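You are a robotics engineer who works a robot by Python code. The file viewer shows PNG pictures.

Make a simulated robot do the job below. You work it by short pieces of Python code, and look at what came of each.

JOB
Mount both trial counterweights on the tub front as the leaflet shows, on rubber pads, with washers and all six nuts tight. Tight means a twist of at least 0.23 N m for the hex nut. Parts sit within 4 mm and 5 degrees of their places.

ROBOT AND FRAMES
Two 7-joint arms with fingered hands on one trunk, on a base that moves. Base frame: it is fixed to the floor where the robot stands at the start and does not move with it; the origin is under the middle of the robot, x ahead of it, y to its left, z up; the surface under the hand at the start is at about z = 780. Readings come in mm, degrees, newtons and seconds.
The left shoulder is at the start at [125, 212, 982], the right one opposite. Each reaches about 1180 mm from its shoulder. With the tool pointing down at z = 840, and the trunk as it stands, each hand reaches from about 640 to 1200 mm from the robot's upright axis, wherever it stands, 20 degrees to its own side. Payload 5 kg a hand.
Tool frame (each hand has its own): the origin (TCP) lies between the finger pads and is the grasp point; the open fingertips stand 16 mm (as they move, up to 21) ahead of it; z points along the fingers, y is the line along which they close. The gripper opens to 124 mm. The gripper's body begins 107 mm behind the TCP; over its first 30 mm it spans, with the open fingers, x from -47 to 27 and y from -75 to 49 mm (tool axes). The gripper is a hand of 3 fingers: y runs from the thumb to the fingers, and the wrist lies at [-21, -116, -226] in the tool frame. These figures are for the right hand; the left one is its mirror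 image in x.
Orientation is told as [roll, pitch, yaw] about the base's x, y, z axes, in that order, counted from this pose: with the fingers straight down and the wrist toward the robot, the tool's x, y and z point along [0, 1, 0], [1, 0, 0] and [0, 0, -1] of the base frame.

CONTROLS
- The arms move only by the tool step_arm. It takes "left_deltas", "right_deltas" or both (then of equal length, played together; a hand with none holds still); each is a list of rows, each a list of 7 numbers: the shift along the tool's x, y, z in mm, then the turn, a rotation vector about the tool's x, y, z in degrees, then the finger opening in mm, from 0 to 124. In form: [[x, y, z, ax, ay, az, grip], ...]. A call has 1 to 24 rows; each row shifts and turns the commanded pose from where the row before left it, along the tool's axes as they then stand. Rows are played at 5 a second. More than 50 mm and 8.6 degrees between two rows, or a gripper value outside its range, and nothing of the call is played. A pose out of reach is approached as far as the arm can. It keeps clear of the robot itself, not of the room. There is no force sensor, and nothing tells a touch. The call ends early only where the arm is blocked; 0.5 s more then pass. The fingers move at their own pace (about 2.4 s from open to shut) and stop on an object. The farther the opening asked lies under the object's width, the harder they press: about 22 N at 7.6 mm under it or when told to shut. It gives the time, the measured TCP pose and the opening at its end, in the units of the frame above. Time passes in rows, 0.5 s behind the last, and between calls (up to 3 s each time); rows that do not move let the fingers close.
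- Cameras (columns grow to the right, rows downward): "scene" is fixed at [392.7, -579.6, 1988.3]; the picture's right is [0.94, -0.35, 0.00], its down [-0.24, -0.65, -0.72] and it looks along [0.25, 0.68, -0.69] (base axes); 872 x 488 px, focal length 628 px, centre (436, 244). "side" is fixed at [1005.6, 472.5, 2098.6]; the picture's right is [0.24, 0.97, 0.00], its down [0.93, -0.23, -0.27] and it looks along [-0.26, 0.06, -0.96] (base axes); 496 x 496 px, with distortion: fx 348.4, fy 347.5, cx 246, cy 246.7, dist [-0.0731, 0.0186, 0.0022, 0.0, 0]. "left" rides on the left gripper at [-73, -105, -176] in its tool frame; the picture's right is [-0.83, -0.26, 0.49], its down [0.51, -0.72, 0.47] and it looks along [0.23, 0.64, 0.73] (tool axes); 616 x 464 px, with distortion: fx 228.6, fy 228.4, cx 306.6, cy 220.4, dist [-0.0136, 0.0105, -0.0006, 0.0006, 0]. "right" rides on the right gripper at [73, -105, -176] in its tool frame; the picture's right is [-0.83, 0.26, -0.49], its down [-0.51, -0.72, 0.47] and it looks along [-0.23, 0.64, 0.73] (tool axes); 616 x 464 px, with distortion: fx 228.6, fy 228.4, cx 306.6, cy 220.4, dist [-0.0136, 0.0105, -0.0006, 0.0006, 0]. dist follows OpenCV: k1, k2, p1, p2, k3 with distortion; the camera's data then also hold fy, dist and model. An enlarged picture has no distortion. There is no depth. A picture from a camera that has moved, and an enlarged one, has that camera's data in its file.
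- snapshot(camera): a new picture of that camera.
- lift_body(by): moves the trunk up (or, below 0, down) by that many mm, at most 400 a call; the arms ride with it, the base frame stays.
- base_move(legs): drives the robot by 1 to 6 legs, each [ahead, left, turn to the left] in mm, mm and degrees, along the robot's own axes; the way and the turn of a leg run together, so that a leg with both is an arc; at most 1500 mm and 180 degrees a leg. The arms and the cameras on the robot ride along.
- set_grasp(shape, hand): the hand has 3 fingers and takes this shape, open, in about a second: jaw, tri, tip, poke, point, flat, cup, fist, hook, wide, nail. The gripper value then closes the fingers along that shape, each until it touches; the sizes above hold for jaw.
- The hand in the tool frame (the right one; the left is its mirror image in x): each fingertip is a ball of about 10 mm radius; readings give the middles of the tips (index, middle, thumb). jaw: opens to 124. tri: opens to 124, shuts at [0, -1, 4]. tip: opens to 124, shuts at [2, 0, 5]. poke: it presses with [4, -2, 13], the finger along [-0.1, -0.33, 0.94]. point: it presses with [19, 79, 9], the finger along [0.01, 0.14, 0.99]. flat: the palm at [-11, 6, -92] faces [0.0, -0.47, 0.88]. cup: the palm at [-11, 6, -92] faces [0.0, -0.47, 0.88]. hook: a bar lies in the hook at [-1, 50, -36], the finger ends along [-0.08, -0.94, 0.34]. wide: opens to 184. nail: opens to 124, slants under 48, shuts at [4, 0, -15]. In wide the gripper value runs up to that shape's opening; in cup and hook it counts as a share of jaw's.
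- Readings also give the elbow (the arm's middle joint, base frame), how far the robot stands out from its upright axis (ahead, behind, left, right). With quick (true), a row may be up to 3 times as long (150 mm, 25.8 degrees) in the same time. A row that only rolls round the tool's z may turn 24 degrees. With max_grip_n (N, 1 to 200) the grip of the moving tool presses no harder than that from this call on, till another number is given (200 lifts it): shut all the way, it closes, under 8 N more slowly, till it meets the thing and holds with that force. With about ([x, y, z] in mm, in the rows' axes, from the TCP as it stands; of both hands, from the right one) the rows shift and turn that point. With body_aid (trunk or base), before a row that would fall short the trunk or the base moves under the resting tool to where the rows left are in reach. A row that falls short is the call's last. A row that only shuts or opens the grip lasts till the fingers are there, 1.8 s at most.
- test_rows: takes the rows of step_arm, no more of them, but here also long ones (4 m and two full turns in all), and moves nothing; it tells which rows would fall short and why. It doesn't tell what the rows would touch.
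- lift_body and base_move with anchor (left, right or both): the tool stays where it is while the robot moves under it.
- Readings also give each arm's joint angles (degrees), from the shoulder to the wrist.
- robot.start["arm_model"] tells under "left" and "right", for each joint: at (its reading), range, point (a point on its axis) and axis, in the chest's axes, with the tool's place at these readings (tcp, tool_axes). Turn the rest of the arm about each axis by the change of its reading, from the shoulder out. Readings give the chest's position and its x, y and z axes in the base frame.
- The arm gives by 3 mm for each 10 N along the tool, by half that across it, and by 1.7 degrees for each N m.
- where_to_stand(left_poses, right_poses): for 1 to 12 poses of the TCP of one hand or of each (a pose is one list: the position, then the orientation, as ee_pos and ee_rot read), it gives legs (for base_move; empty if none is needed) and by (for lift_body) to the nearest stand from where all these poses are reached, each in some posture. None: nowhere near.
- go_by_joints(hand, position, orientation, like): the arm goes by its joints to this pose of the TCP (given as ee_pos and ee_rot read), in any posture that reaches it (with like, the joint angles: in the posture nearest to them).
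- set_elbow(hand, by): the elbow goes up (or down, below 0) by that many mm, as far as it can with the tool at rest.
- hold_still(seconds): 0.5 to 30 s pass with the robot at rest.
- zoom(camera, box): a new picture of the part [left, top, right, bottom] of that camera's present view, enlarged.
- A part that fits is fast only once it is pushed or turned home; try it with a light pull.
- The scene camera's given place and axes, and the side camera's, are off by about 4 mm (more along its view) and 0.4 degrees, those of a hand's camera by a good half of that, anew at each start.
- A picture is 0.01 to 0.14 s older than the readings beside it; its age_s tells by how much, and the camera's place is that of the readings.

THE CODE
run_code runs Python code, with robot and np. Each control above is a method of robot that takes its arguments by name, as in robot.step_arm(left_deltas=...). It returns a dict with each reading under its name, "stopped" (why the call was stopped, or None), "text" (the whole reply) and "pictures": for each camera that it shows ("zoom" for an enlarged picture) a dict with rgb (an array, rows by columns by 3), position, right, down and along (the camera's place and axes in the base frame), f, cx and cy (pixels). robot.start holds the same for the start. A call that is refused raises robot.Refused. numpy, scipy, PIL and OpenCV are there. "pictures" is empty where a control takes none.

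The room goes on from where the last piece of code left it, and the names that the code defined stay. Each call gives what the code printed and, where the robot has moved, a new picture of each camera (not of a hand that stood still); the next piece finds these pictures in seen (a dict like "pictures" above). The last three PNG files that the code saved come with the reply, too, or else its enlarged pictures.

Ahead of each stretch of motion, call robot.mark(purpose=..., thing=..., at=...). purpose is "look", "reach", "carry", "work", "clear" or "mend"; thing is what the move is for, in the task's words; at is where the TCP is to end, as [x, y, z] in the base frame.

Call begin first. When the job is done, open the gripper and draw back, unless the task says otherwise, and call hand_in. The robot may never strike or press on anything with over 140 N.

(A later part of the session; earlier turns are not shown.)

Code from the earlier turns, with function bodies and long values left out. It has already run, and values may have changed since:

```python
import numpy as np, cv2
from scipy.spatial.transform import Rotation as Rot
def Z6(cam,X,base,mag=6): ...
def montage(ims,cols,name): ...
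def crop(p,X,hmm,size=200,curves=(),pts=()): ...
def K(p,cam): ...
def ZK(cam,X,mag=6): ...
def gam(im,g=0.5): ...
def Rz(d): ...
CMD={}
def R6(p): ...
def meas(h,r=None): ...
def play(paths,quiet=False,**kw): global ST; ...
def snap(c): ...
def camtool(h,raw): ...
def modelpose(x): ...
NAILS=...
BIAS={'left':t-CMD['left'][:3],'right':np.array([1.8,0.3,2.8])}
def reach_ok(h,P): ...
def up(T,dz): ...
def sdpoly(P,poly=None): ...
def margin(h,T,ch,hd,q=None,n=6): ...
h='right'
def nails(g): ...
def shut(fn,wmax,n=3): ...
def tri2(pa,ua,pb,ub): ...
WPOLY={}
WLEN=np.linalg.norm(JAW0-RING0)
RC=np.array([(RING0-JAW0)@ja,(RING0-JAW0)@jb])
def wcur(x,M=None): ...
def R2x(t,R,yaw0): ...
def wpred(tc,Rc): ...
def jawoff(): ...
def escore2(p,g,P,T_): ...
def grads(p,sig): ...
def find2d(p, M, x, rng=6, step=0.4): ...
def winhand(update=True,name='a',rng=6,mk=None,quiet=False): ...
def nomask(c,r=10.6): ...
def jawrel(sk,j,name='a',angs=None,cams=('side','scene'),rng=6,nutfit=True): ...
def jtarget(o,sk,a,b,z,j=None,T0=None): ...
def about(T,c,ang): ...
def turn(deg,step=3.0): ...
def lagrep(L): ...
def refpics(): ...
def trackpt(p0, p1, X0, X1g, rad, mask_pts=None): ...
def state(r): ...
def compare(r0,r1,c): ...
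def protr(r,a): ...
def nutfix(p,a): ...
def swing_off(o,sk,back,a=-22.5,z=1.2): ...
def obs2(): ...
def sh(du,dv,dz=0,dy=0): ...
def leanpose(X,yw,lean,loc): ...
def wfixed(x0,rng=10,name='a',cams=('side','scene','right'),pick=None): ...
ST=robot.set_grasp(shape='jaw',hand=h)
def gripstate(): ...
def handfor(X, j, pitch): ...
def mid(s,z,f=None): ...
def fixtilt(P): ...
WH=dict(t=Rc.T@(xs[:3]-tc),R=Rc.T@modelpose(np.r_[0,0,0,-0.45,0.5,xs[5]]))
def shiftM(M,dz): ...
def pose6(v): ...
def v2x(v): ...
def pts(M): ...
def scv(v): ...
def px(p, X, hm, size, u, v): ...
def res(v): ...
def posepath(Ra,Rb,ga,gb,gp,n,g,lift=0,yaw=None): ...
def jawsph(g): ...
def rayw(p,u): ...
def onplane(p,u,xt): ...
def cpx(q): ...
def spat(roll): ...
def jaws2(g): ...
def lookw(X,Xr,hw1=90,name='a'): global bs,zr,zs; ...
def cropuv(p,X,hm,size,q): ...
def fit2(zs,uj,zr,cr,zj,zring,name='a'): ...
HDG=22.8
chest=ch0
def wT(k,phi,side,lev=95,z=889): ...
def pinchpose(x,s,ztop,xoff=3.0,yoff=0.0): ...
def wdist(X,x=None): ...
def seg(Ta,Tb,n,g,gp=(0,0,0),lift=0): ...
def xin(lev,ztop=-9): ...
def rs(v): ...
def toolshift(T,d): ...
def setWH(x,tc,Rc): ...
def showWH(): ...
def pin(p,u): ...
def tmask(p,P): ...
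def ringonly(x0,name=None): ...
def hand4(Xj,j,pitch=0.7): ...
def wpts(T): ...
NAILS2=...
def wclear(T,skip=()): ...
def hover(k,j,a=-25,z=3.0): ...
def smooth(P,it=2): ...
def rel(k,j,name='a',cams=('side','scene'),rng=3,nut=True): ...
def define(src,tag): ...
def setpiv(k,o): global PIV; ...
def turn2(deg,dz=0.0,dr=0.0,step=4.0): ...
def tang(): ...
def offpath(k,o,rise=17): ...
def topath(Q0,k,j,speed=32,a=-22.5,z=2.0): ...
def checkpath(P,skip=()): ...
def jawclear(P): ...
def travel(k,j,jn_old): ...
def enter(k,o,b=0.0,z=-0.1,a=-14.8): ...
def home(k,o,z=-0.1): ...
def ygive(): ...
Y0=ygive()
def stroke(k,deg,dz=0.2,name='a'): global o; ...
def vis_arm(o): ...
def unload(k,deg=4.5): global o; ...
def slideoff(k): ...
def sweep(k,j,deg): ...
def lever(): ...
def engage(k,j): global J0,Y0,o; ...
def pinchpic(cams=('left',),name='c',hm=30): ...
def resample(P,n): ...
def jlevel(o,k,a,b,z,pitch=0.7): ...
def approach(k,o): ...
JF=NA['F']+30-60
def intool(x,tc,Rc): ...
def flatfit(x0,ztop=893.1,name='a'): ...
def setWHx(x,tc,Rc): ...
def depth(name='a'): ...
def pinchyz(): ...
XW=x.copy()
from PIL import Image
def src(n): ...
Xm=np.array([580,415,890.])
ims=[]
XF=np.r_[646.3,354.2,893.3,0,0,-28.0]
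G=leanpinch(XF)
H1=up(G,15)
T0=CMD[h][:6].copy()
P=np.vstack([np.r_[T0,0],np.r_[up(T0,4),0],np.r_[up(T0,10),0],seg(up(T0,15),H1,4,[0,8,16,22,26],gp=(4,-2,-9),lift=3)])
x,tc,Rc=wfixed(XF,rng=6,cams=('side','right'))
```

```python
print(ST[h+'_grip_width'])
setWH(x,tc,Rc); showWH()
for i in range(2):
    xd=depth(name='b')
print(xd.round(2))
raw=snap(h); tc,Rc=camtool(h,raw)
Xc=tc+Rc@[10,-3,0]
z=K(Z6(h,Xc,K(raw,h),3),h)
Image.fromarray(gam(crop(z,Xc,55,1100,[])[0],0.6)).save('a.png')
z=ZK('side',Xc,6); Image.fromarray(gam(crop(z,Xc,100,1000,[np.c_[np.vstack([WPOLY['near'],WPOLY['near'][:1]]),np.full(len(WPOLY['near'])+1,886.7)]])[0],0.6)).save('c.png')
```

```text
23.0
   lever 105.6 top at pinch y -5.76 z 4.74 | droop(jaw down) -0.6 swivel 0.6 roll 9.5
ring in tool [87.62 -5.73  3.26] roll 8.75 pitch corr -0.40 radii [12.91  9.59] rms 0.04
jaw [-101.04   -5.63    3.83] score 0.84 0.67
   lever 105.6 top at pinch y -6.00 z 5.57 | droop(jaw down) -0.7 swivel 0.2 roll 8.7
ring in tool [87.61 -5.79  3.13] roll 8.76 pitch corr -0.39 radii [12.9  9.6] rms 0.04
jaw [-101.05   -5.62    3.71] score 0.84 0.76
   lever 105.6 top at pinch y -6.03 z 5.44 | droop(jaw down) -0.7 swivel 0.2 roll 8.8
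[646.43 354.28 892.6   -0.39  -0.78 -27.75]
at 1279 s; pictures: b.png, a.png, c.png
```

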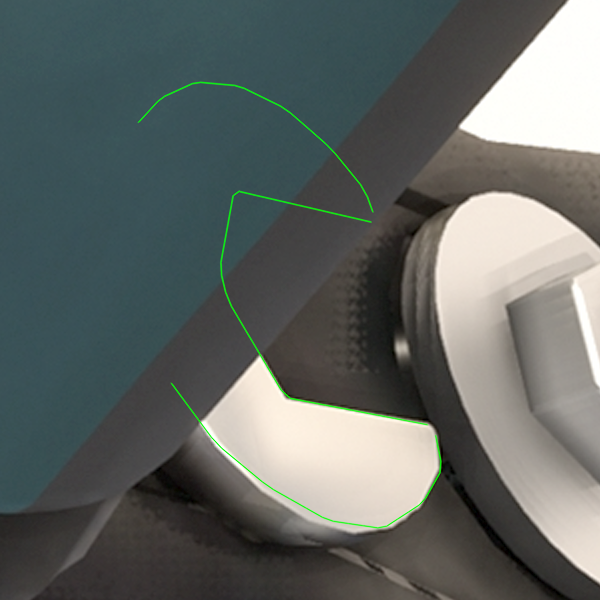

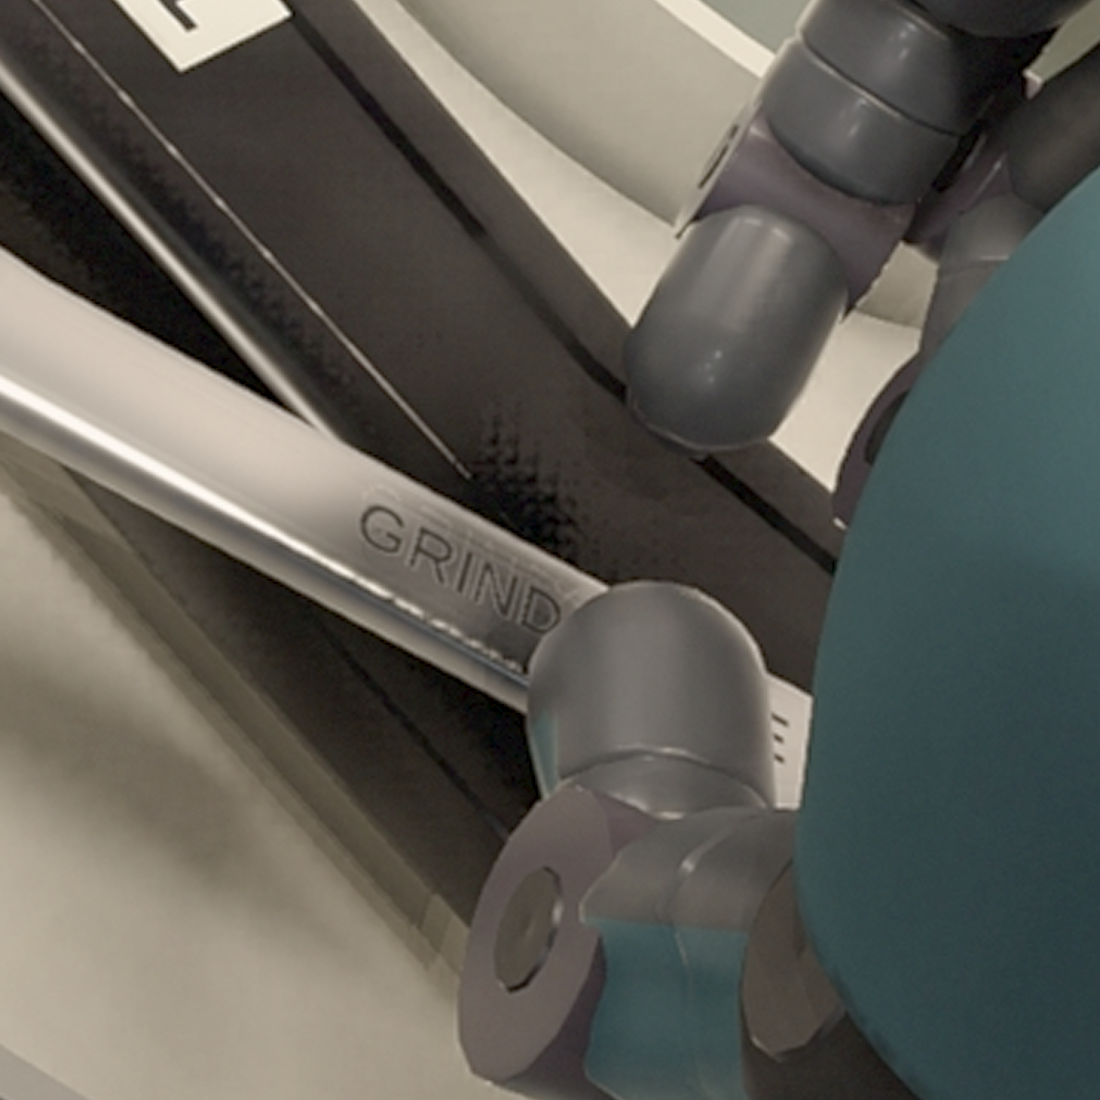

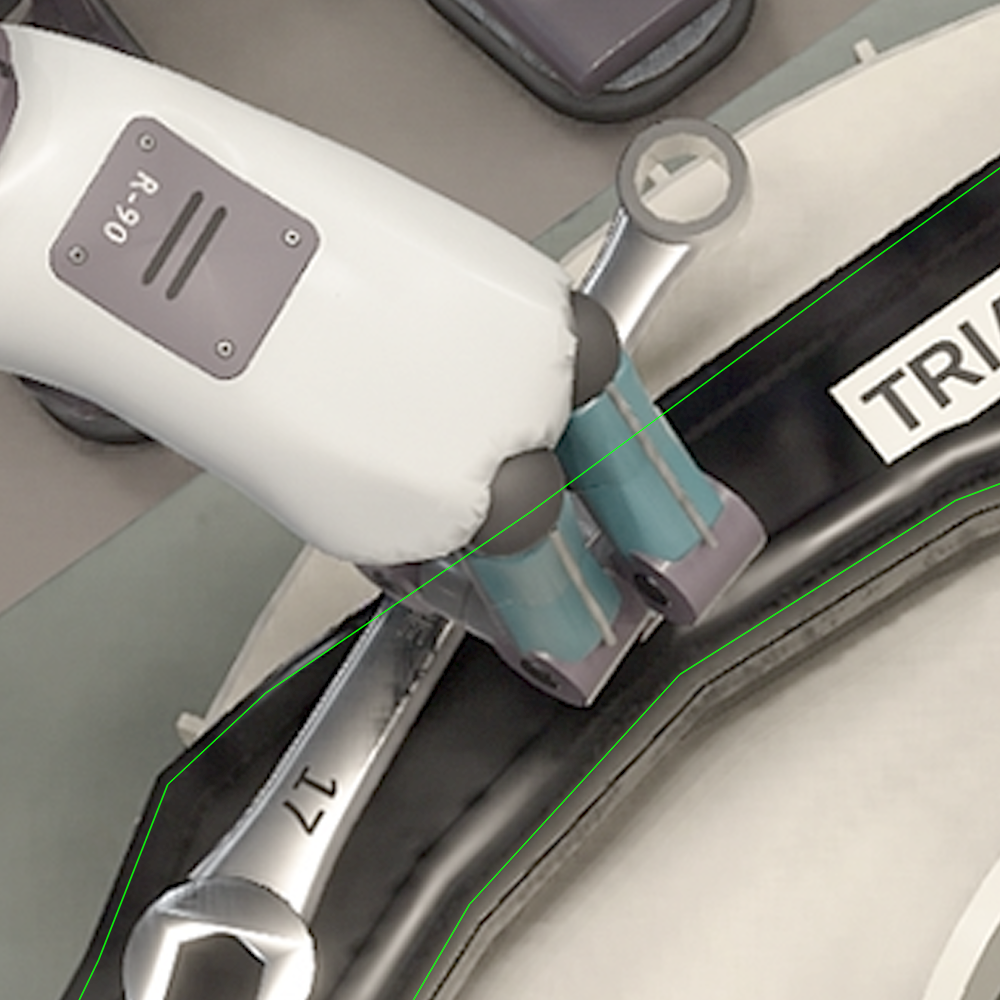

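```python
XL=xd.copy(); T0=CMD[h][:6].copy(); G=up(T0,-17.2); G[:3]+=R6(T0)@[0,-0.3,0]
robot.mark(purpose='reach',thing='wrench',at=[float(v) for v in G[:3].round(0)])
P=np.array([np.r_[T0+(G-T0)*s,26] for s in (0,0.3,0.6,0.82,0.94,1)])
play({h:P})
raw=snap(h); tc,Rc=camtool(h,raw); setWH(XL,tc,Rc); showWH()
for i in range(2):
    xd=depth(name='b')
print(xd.round(2))
Xc=tc+Rc@[5,-3,-10]
z=K(Z6(h,Xc,K(snap(h),h),5),h)
Image.fromarray(gam(crop(z,Xc,35,1000,[])[0],0.6)).save('a.png')
```

```text
t 1280.3 right at [576.7  423.5  879.8    6.62  -6.25  47.88] err [ 0.99 -0.98  0.83 -0.05 -0.21  0.06] grip 26.7 tips [[5.0, 24.3, -14.1], [-13.0, -3.9, -56.2], [2.8, -24.8, -16.3]] q [92.2, 66.7, -99.5, 139.2, 18.2, -54.2, 69.8] elbow [525.0, -129.2, 1193.9]
   lever 103.6 top at pinch y -3.46 z -12.21 | droop(jaw down) -0.7 swivel 0.3 roll 8.8
ring in tool [ 89.76  -3.57 -13.86] roll 8.82 pitch corr -0.42 radii [12.92  9.58] rms 0.03
jaw [-98.91  -3.04 -13.61] score 0.85 0.80
   lever 103.4 top at pinch y -3.64 z -11.72 | droop(jaw down) -0.8 swivel 0.3 roll 8.8
ring in tool [ 89.75  -3.58 -13.9 ] roll 8.84 pitch corr -0.50 radii [12.92  9.58] rms 0.04
jaw [-98.91  -3.1  -13.63] score 0.85 0.81
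   lever 103.4 top at pinch y -3.68 z -11.76 | droop(jaw down) -0.8 swivel 0.3 roll 8.8
[646.19 354.25 892.32  -0.47  -0.86 -27.77]
at 1280 s; pictures: scene, right, side, b.png, a.png
```

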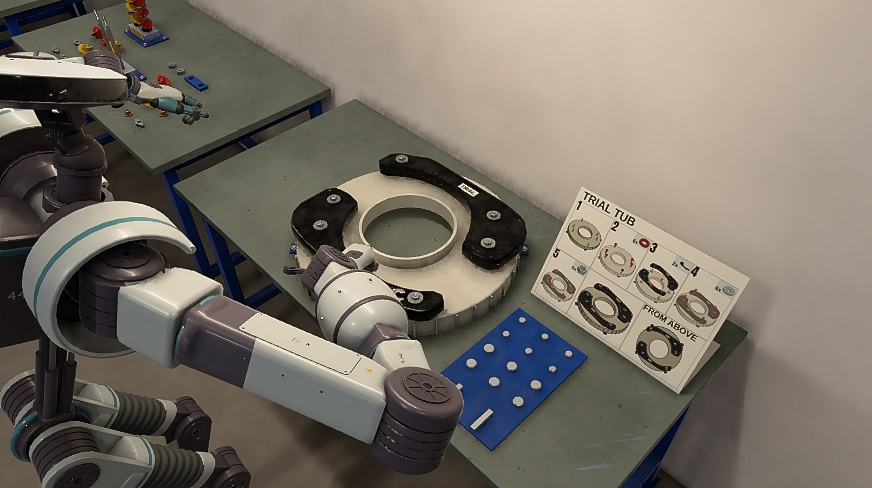

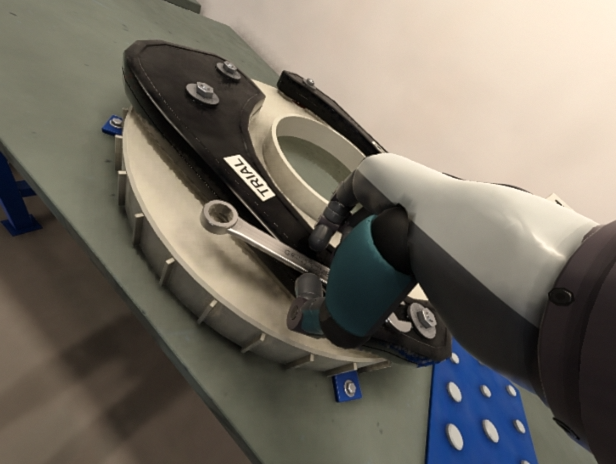

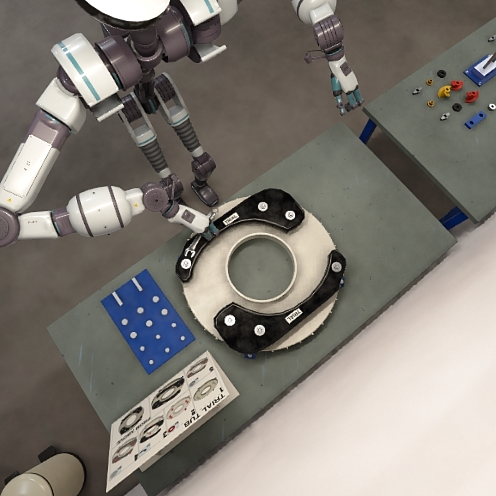

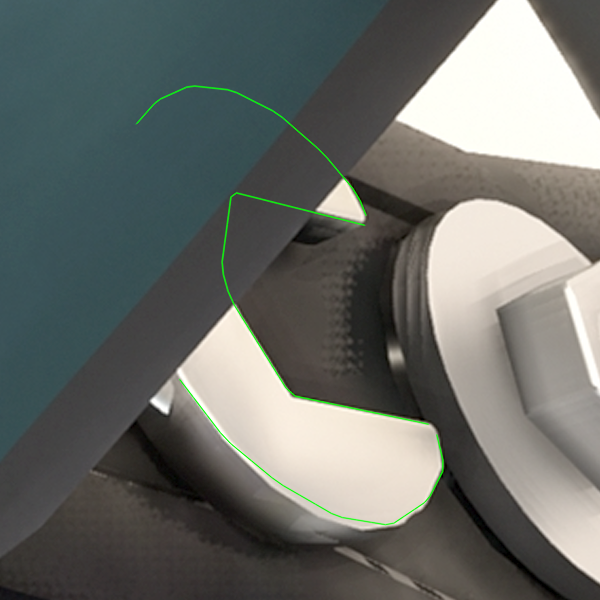

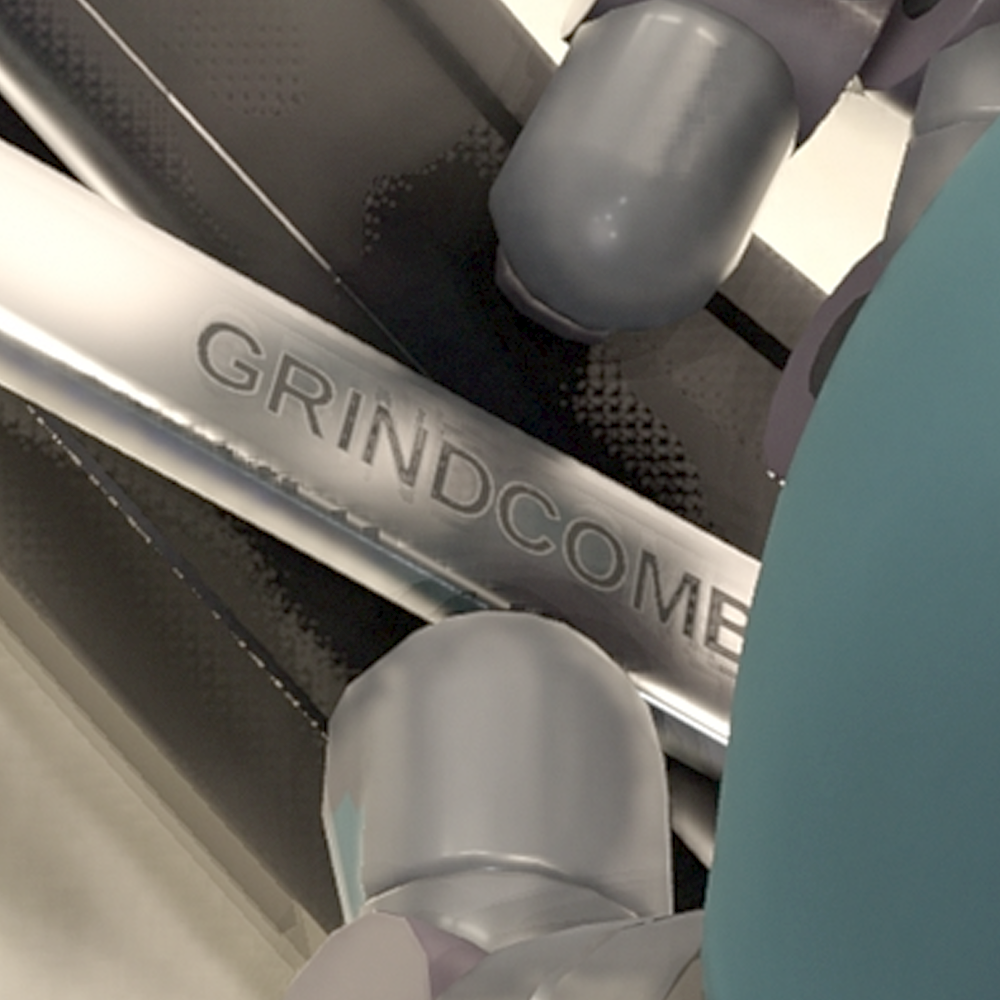

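```python
WHb=dict(t=WH['t'].copy(),R=WH['R'].copy())
w=shut(5,16,n=2)
for i in range(2):
    xd=depth(name='b')
print(xd.round(2))
raw=snap(h); tc,Rc=camtool(h,raw); Xc=tc+Rc@[5,-3,-10]
z=K(Z6(h,Xc,K(snap(h),h),5),h)
Image.fromarray(gam(crop(z,Xc,35,1000,[])[0],0.6)).save('a.png')
```

```text
width 14.7 [[5.7, 11.5, -15.6], [-13.0, -3.9, -56.2], [2.8, -23.5, -16.6]]
ring in tool [ 90.17  -4.25 -12.98] roll 8.86 pitch corr -0.30 radii [12.92  9.58] rms 0.04
jaw [-98.49  -3.35 -12.98] score 0.84 0.79
   lever 103.0 top at pinch y -4.16 z -10.97 | droop(jaw down) -0.9 swivel 0.4 roll 8.9
ring in tool [ 90.17  -4.22 -12.92] roll 8.89 pitch corr -0.49 radii [12.93  9.57] rms 0.04
jaw [-98.49  -3.35 -12.98] score 0.85 0.81
   lever 103.0 top at pinch y -4.14 z -10.93 | droop(jaw down) -0.9 swivel 0.4 roll 8.9
[647.23 354.77 893.92  -0.5   -0.89 -27.66]
at 1281 s; pictures: scene, right, side, b.png, a.png
```

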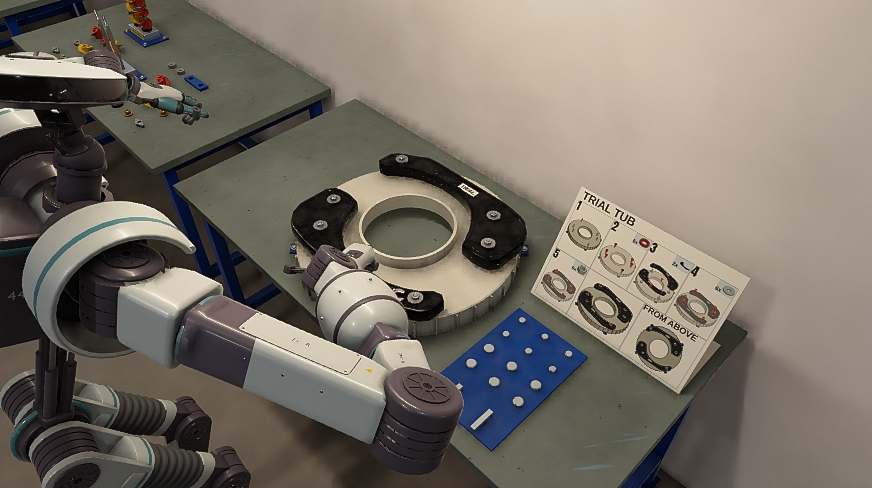

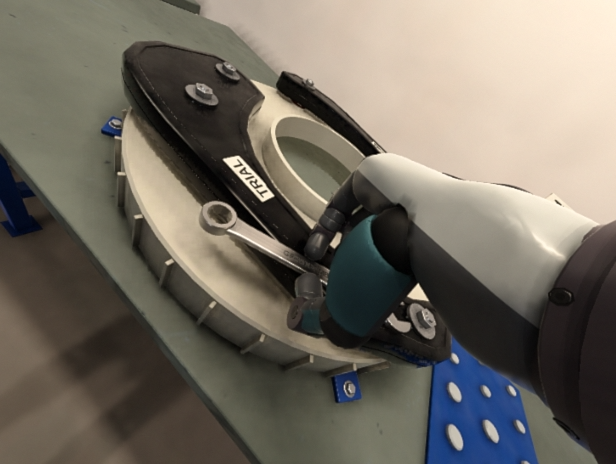

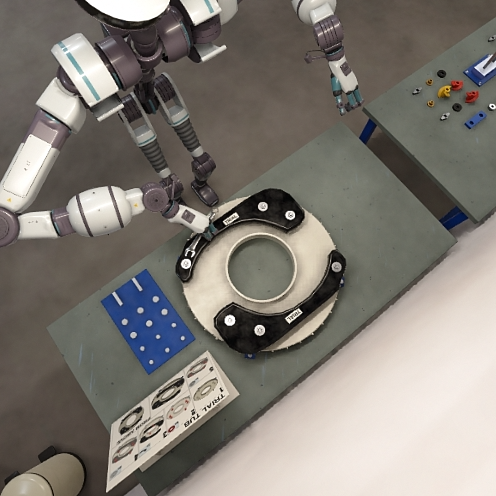

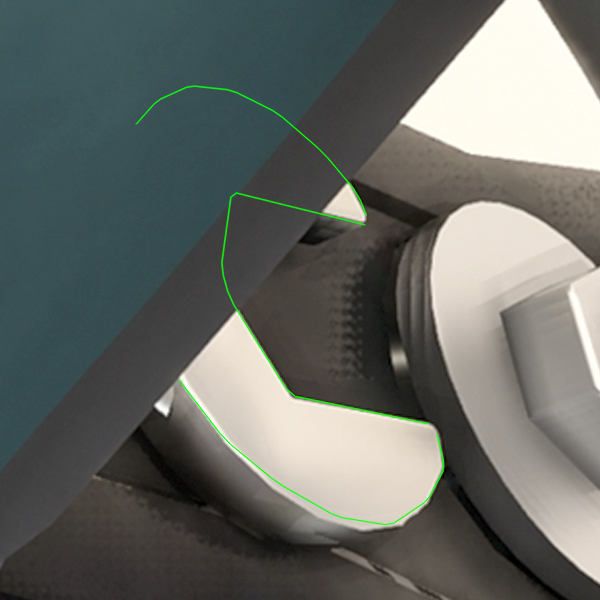

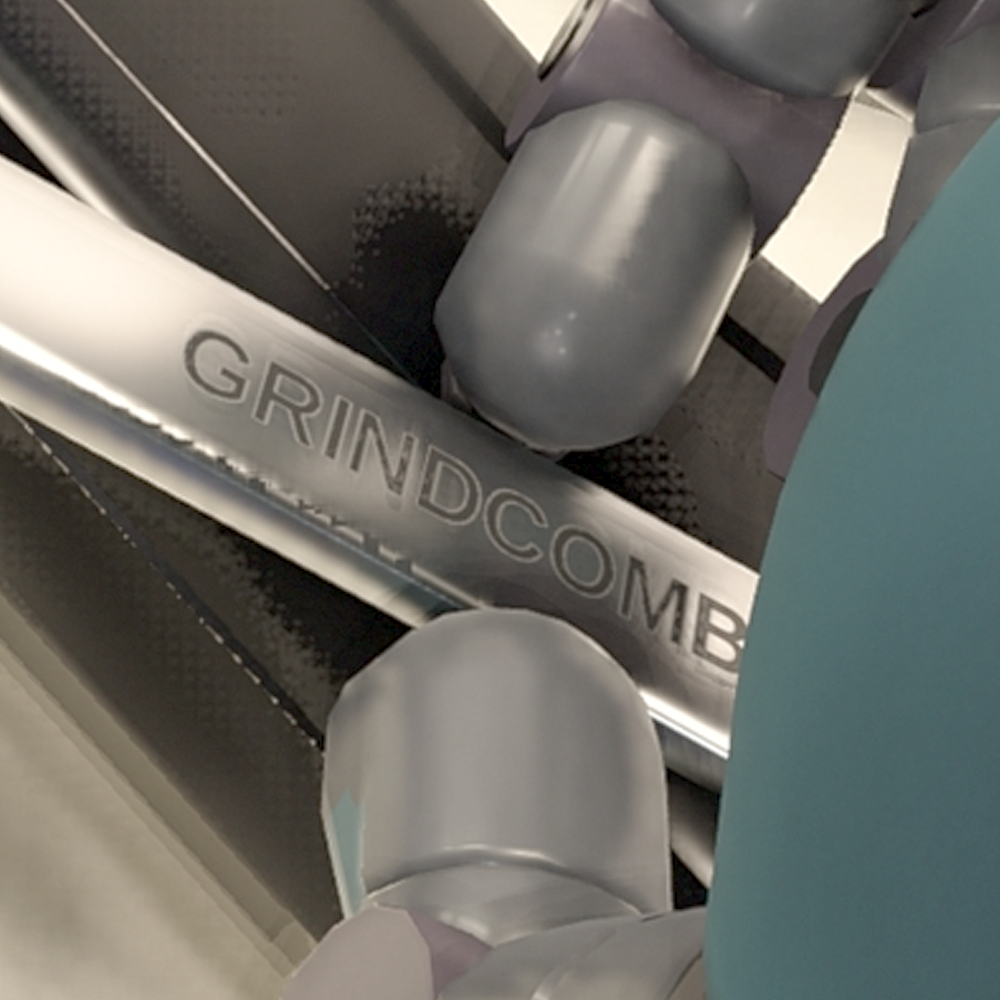

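```python
raw=snap(h); tc,Rc=camtool(h,raw); Xc=tc+Rc@[5,-3,-10]
z=K(Z6(h,Xc,K(snap(h),h),6),h)
tips=np.array(ST[h+'_fingertips'])
def sil(c,r,p):
    v=c-p['position']; v/=np.linalg.norm(v); a=np.cross(v,[0,0,1.]); a/=np.linalg.norm(a); b=np.cross(v,a); t=np.linspace(0,2*np.pi,60)
    return c+r*(np.outer(np.cos(t),a)+np.outer(np.sin(t),b))
xw=wpred(tc,Rc); Rw=modelpose(xw); e=Rw@np.r_[RC/WLEN,0]; n=Rw[:,2]; sd=np.cross(n,e)
cur=[sil(tc+Rc@tips[0],9.3,z),sil(tc+Rc@tips[2],10.5,z)]
for y_,z_ in ((7,-0.4),(-7,-0.4),(7,-6.2),(-7,-6.2)):
    cur.append(np.array([xw[:3]+e*s+sd*y_+n*z_ for s in np.linspace(70,135,10)]))
Image.fromarray(gam(crop(z,Xc,28,1200,cur)[0],0.6)).save('a.png')
print(tips, Rc.T@(z['position']-tc))
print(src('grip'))
r=robot.snapshot(camera='right'); print(r['text'][:1500])
```

```text
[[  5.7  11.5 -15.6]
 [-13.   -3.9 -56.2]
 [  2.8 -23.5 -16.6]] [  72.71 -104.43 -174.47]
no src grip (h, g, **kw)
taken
at 1281 s; pictures: a.png
```

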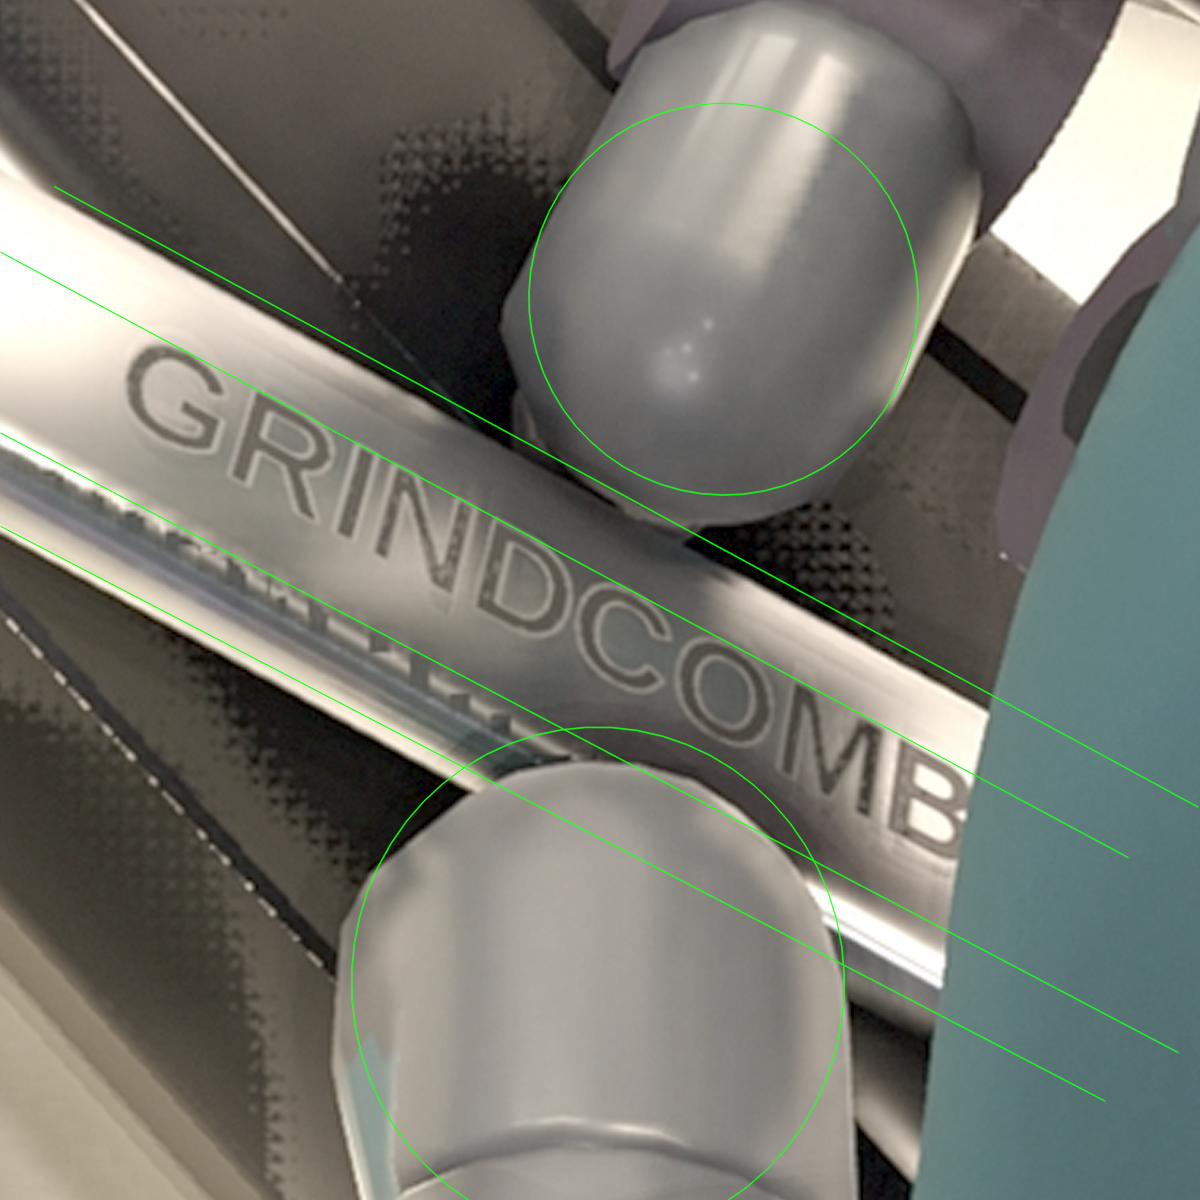

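```python
print('Y0 of the earlier hold',Y0)
w=shut(10,16,n=1)
for i in range(2):
    xd=depth(name='b')
print(xd.round(2))
raw=snap(h); tc,Rc=camtool(h,raw); Xc=tc+Rc@[5,-3,-10]
z=K(Z6(h,Xc,K(snap(h),h),5),h)
Image.fromarray(gam(crop(z,Xc,35,1000,[])[0],0.6)).save('a.png')
```

```text
Y0 of the earlier hold -2.7985310409751762
width 3.8 [[7.0, 4.6, -15.8], [-12.3, -3.9, -61.0], [4.1, -15.6, -17.5]]
ring in tool [ 88.39  -1.17 -16.72] roll 8.71 pitch corr 2.49 radii [12.59  9.91] rms 0.16
jaw [-100.18   -2.8   -22.44] score 0.26 0.17
   lever 104.8 top at pinch y -2.21 z -17.22 | droop(jaw down) -2.6 swivel -0.4 roll 8.7
ring in tool [ 83.91   4.06 -18.31] roll 8.07 pitch corr 0.07 radii [12.87  9.63] rms 0.12
jaw [-104.13   -2.33  -32.24] score 0.39 0.29
   lever 109.1 top at pinch y 1.06 z -22.07 | droop(jaw down) -5.1 swivel -1.8 roll 8.1
[647.1  349.93 913.28  -2.29  -4.01 -30.54]
at 1282 s; pictures: scene, right, side, b.png, a.png
```

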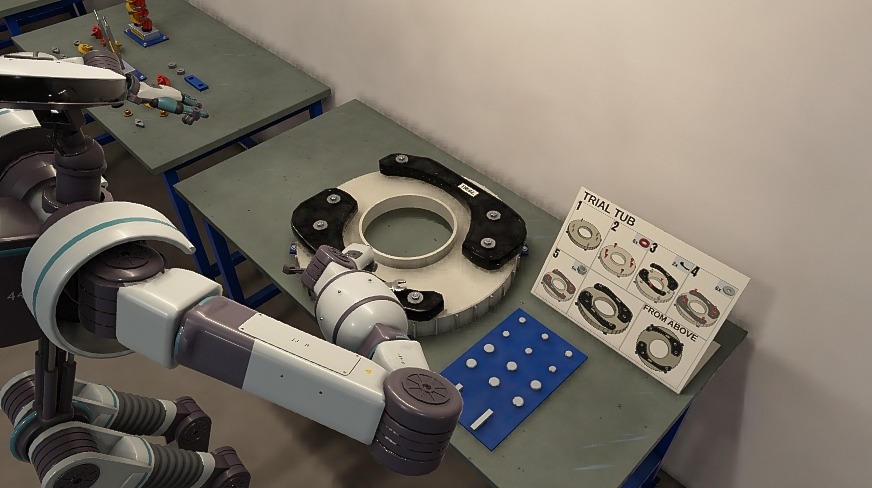

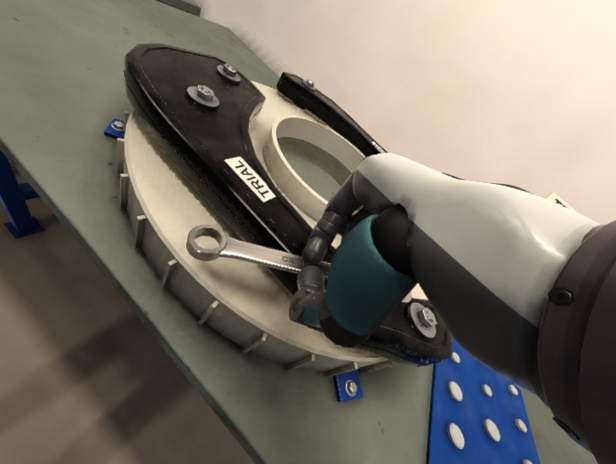

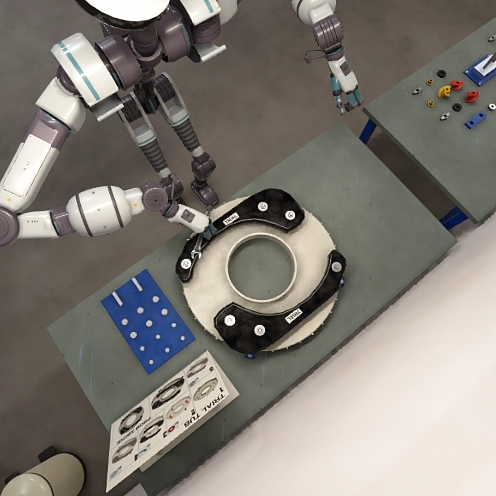

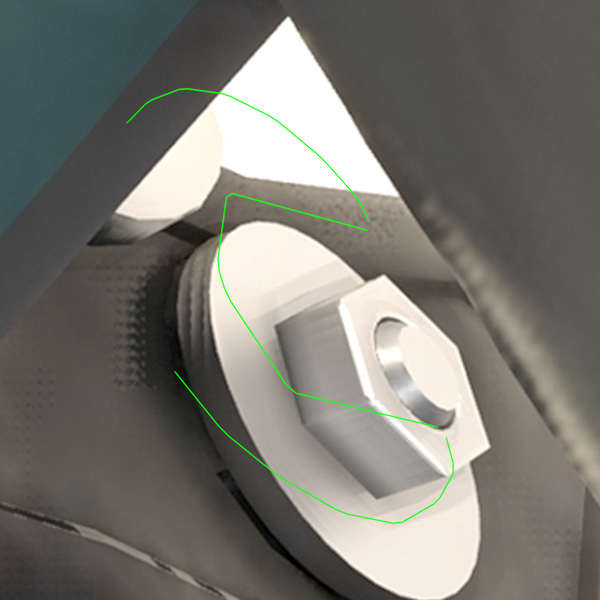

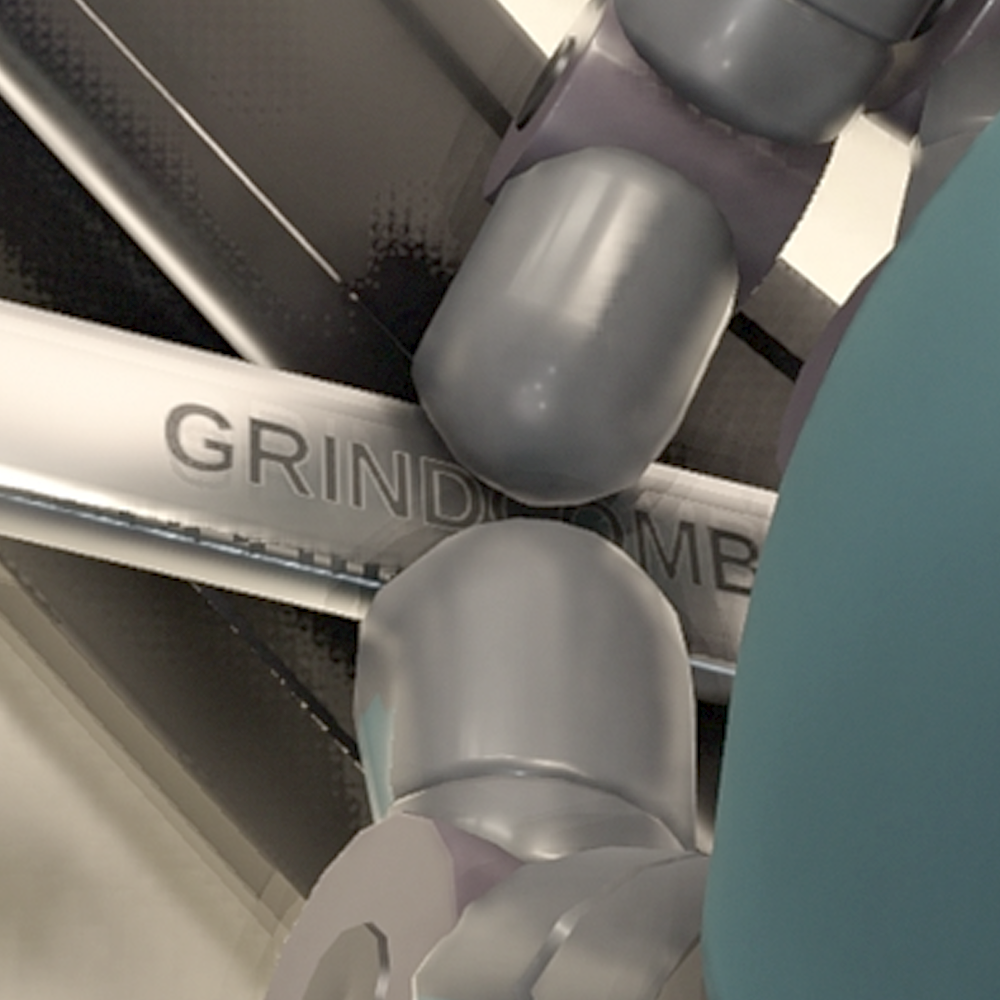

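```python
print(meas(h).round(2),CMD[h].round(2))
raw=snap(h); tc,Rc=camtool(h,raw); Xc=tc+Rc@[5,-3,-10]
zs=ZK('side',Xc,5); zc=ZK('scene',np.r_[645,370,895.],6)
montage([gam(crop(zs,Xc,120,900,[np.c_[np.vstack([WPOLY['near'],WPOLY['near'][:1]]),np.full(len(WPOLY['near'])+1,886.7)]])[0],0.6),gam(crop(zc,np.r_[645,370,895.],60,900,[])[0],0.7)],2,'a')
z=K(Z6(h,Xc+Rc@[25,0,0],K(snap(h),h),2.5),h)
Image.fromarray(gam(z['rgb'],0.7)).resize((1232,928),Image.LANCZOS).save('b.png')
```

```text
[575.5  424.6  881.6    6.88  -5.96  47.82] [575.71 424.48 878.97   6.67  -6.04  47.83   0.  ]
at 1282 s; pictures: a.png, b.png
```

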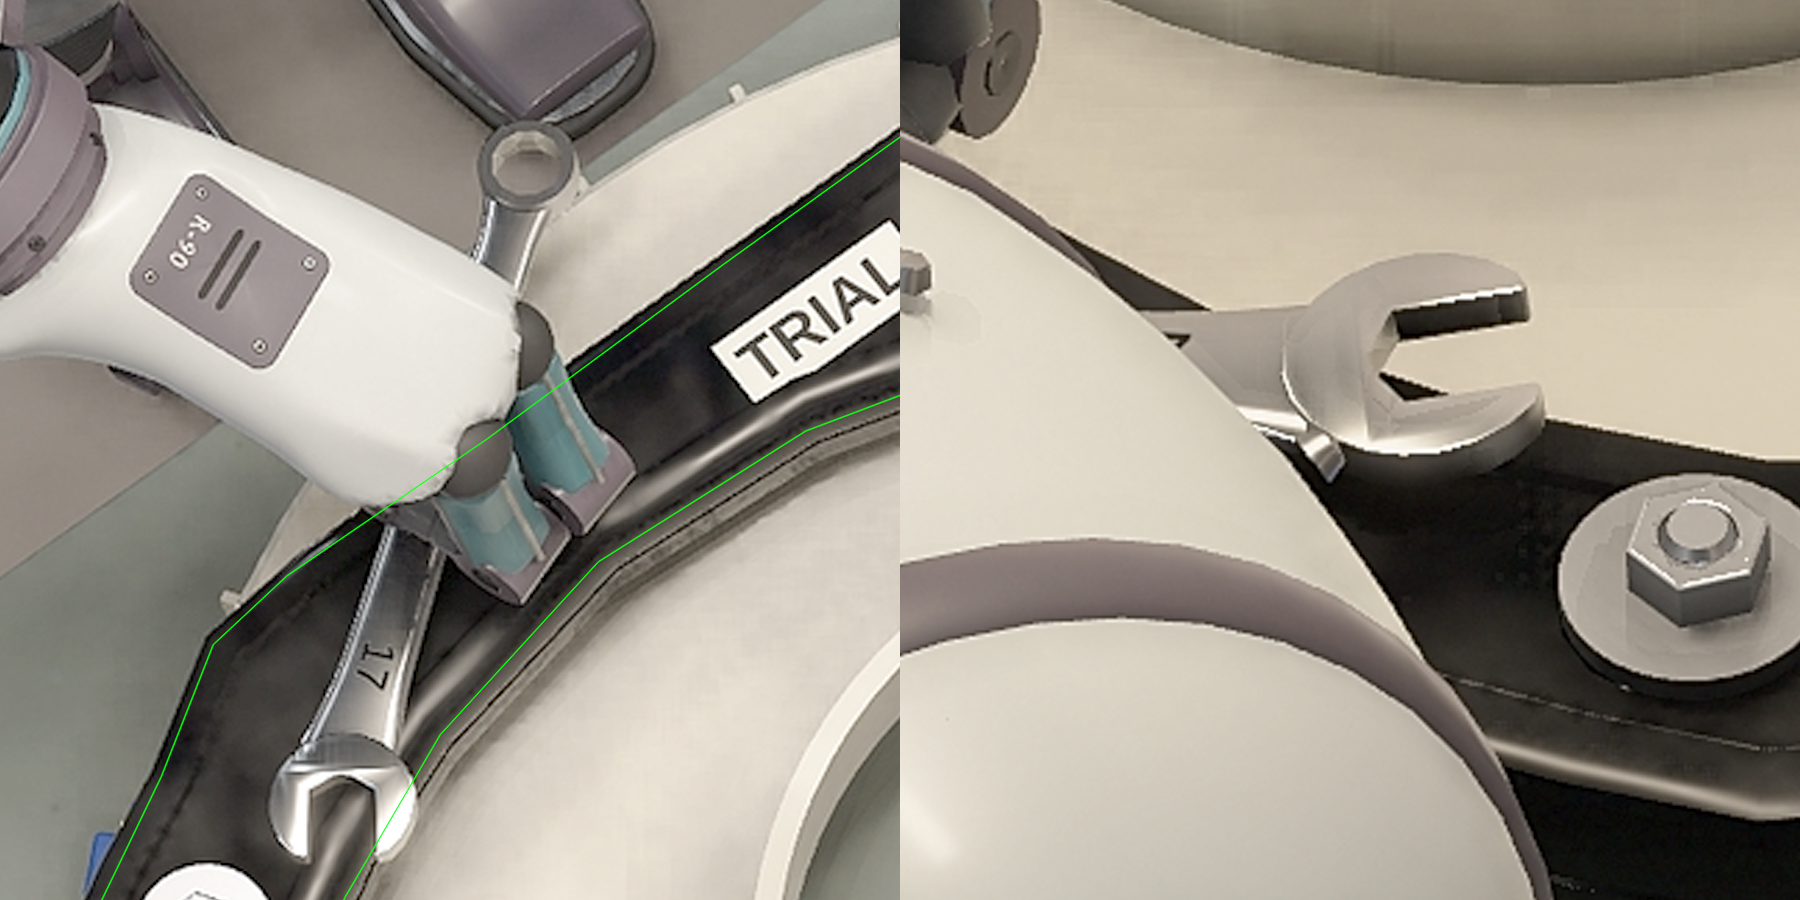

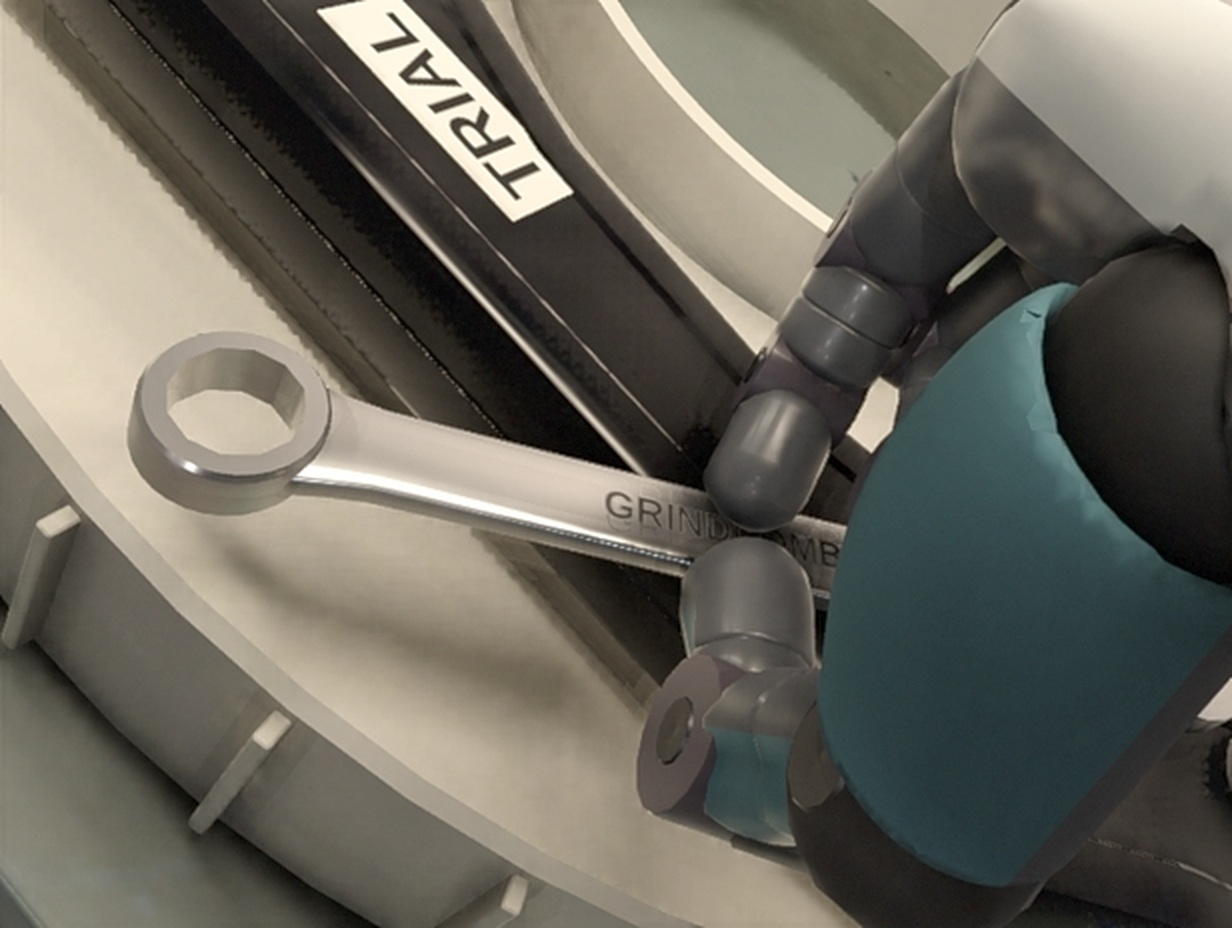

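```python
def uncropuv(p,X,hmm,size,uv):
    return cropuv(p,X,hmm,size,uv)
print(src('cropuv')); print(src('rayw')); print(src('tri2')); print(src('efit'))
```

```text
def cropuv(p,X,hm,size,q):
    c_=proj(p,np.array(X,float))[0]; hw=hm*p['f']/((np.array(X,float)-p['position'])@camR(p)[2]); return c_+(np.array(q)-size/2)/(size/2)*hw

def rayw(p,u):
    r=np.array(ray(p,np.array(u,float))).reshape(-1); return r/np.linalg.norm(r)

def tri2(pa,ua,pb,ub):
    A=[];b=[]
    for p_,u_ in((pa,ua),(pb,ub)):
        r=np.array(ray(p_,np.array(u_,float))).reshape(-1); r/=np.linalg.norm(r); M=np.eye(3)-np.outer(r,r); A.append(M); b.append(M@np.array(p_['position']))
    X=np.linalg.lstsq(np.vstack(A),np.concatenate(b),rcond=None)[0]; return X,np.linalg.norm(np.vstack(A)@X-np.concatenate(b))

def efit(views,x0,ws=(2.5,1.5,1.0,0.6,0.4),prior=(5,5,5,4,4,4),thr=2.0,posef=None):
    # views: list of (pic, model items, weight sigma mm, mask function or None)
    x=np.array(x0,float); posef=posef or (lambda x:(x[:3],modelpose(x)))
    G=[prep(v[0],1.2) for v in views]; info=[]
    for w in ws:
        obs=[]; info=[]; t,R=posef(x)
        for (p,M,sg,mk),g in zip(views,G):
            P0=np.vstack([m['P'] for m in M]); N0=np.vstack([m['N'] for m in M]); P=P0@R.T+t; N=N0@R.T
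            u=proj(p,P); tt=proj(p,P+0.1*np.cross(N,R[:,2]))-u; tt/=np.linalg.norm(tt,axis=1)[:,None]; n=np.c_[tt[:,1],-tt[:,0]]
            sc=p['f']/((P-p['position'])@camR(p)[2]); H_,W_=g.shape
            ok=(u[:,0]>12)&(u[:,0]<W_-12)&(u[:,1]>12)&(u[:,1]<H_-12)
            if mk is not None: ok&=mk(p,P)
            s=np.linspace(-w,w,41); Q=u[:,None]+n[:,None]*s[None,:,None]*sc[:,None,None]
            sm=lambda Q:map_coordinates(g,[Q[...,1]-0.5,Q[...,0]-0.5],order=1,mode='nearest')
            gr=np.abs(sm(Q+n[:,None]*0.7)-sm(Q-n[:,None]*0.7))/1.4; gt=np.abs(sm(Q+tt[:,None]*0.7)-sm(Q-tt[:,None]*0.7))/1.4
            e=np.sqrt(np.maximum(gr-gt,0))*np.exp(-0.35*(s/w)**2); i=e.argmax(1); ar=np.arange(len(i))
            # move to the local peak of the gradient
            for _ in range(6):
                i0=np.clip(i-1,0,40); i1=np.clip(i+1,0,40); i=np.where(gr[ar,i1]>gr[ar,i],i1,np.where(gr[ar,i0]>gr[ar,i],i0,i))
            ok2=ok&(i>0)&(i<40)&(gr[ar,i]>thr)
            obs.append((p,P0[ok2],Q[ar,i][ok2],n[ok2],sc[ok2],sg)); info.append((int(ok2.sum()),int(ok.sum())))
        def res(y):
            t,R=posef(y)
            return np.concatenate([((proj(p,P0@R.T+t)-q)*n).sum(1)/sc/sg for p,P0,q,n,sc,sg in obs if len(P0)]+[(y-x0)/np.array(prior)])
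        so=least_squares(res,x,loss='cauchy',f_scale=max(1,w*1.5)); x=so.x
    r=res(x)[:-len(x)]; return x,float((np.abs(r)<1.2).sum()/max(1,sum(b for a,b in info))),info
at 1282 s; pictures: none, as the robot has not moved
```

```python
Xj,e1=tri2(zs,cropuv(zs,Xc,120,900,(343,806)),zc,cropuv(zc,np.r_[645,370,895.],60,900,(1435-900,352)))
Xr,e2=tri2(zs,cropuv(zs,Xc,120,900,(526,166)),z,(234/2,403/2))
print(Xj.round(1),e1,Xr.round(1),e2,np.linalg.norm(Xj-Xr))
d=Xj-Xr; a=np.degrees(np.arctan2(d[1],d[0])); pit=np.degrees(np.arctan2(-(d[2]+3),np.hypot(d[0],d[1])))
n_=np.r_[-np.sin(np.radians(a)),np.cos(np.radians(a)),0]
x0=R2x(Xj,Rot.from_rotvec(np.radians(pit)*n_).as_matrix()@Rz(a+14.2),a+14.2)
x,tc,Rc=wfixed(x0,rng=4)
def wrep(x):
    R=modelpose(x); e=R@np.r_[RC/WLEN,0]; sd=np.cross(R[:,2],e)
    print('roll %.1f pitch %.1f axis %.1f'%(np.degrees(np.arcsin(sd[2])),np.degrees(np.arcsin(-e[2])),np.degrees(np.arctan2(-e[1],-e[0]))))
    for s in range(70,125,6):
        c=x[:3]+R@np.r_[RC*(1-s/WLEN),0]
        B=np.array([c+sd*y_+R[:,2]*-5.8 for y_ in (-6,0,6)])
        print(s,B[:,2].round(1),sdpoly(B[:,:2],WPOLY['near']).round(1),'top in tool',(Rc.T@(c-0.4*R[:,2]-tc)).round(1))
wrep(x)
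c_,F_=ringonly(x)
```

```text
[659.8 378.3 900.1] 0.21337901275111082 [491.7 463.  888.8] 0.981632559164708 188.5701033861501
   side jaw 0.96 [ 0.5  0.1 -0.1]
   side ring 0.82 [ 0. -1. -0.]
   scene jaw 0.83 [0.1 0.4 0.3]
   scene ring 0.3 [-2.8 -2.6 -2.8]
   right jaw 0.25 [ 0.8 -1.5  1.3]
   right ring 0.84 [0.7 1.  0.9]
wrench [659.92 377.93 900.56  -2.62  -3.09 -12.72] ring [491.87 463.11 890.57] fit 0.80 in tool jaw [-94.9  24.6 -15. ] ring [ 86.8 -26.1 -12. ]
roll 0.9 pitch 3.9 axis -26.9
70 [886.5 886.6 886.7] [ 7.  11.7 16.2] top in tool [ 19.2  -7.6 -10.8]
76 [886.9 887.  887.1] [ 3.2  7.8 12.3] top in tool [ 13.4  -6.  -11. ]
82 [887.3 887.4 887.5] [-0.7  3.9  8.4] top in tool [  7.6  -4.4 -11.2]
88 [887.8 887.9 887.9] [-4.6 -0.   4.5] top in tool [  1.9  -2.7 -11.4]
94 [888.2 888.3 888.4] [-8.5 -3.9  0.6] top in tool [ -3.9  -1.1 -11.6]
100 [888.6 888.7 888.8] [-12.4  -7.8  -3.3] top in tool [ -9.7   0.5 -11.8]
106 [889.  889.1 889.2] [-16.3 -11.7  -7.2] top in tool [-15.5   2.1 -12. ]
112 [889.4 889.5 889.6] [-20.2 -15.6 -11.1] top in tool [-21.2   3.8 -12.2]
118 [889.8 889.9 890. ] [-24.1 -19.5 -15. ] top in tool [-27.    5.4 -12.4]
124 [890.2 890.3 890.4] [-26.9 -23.4 -18.9] top in tool [-32.8   7.  -12.5]
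ring in tool [ 87.39 -25.28 -10.04] roll 9.28 pitch corr 0.62 radii [12.89  9.61] rms 0.04
at 1282 s; pictures: a.png
```

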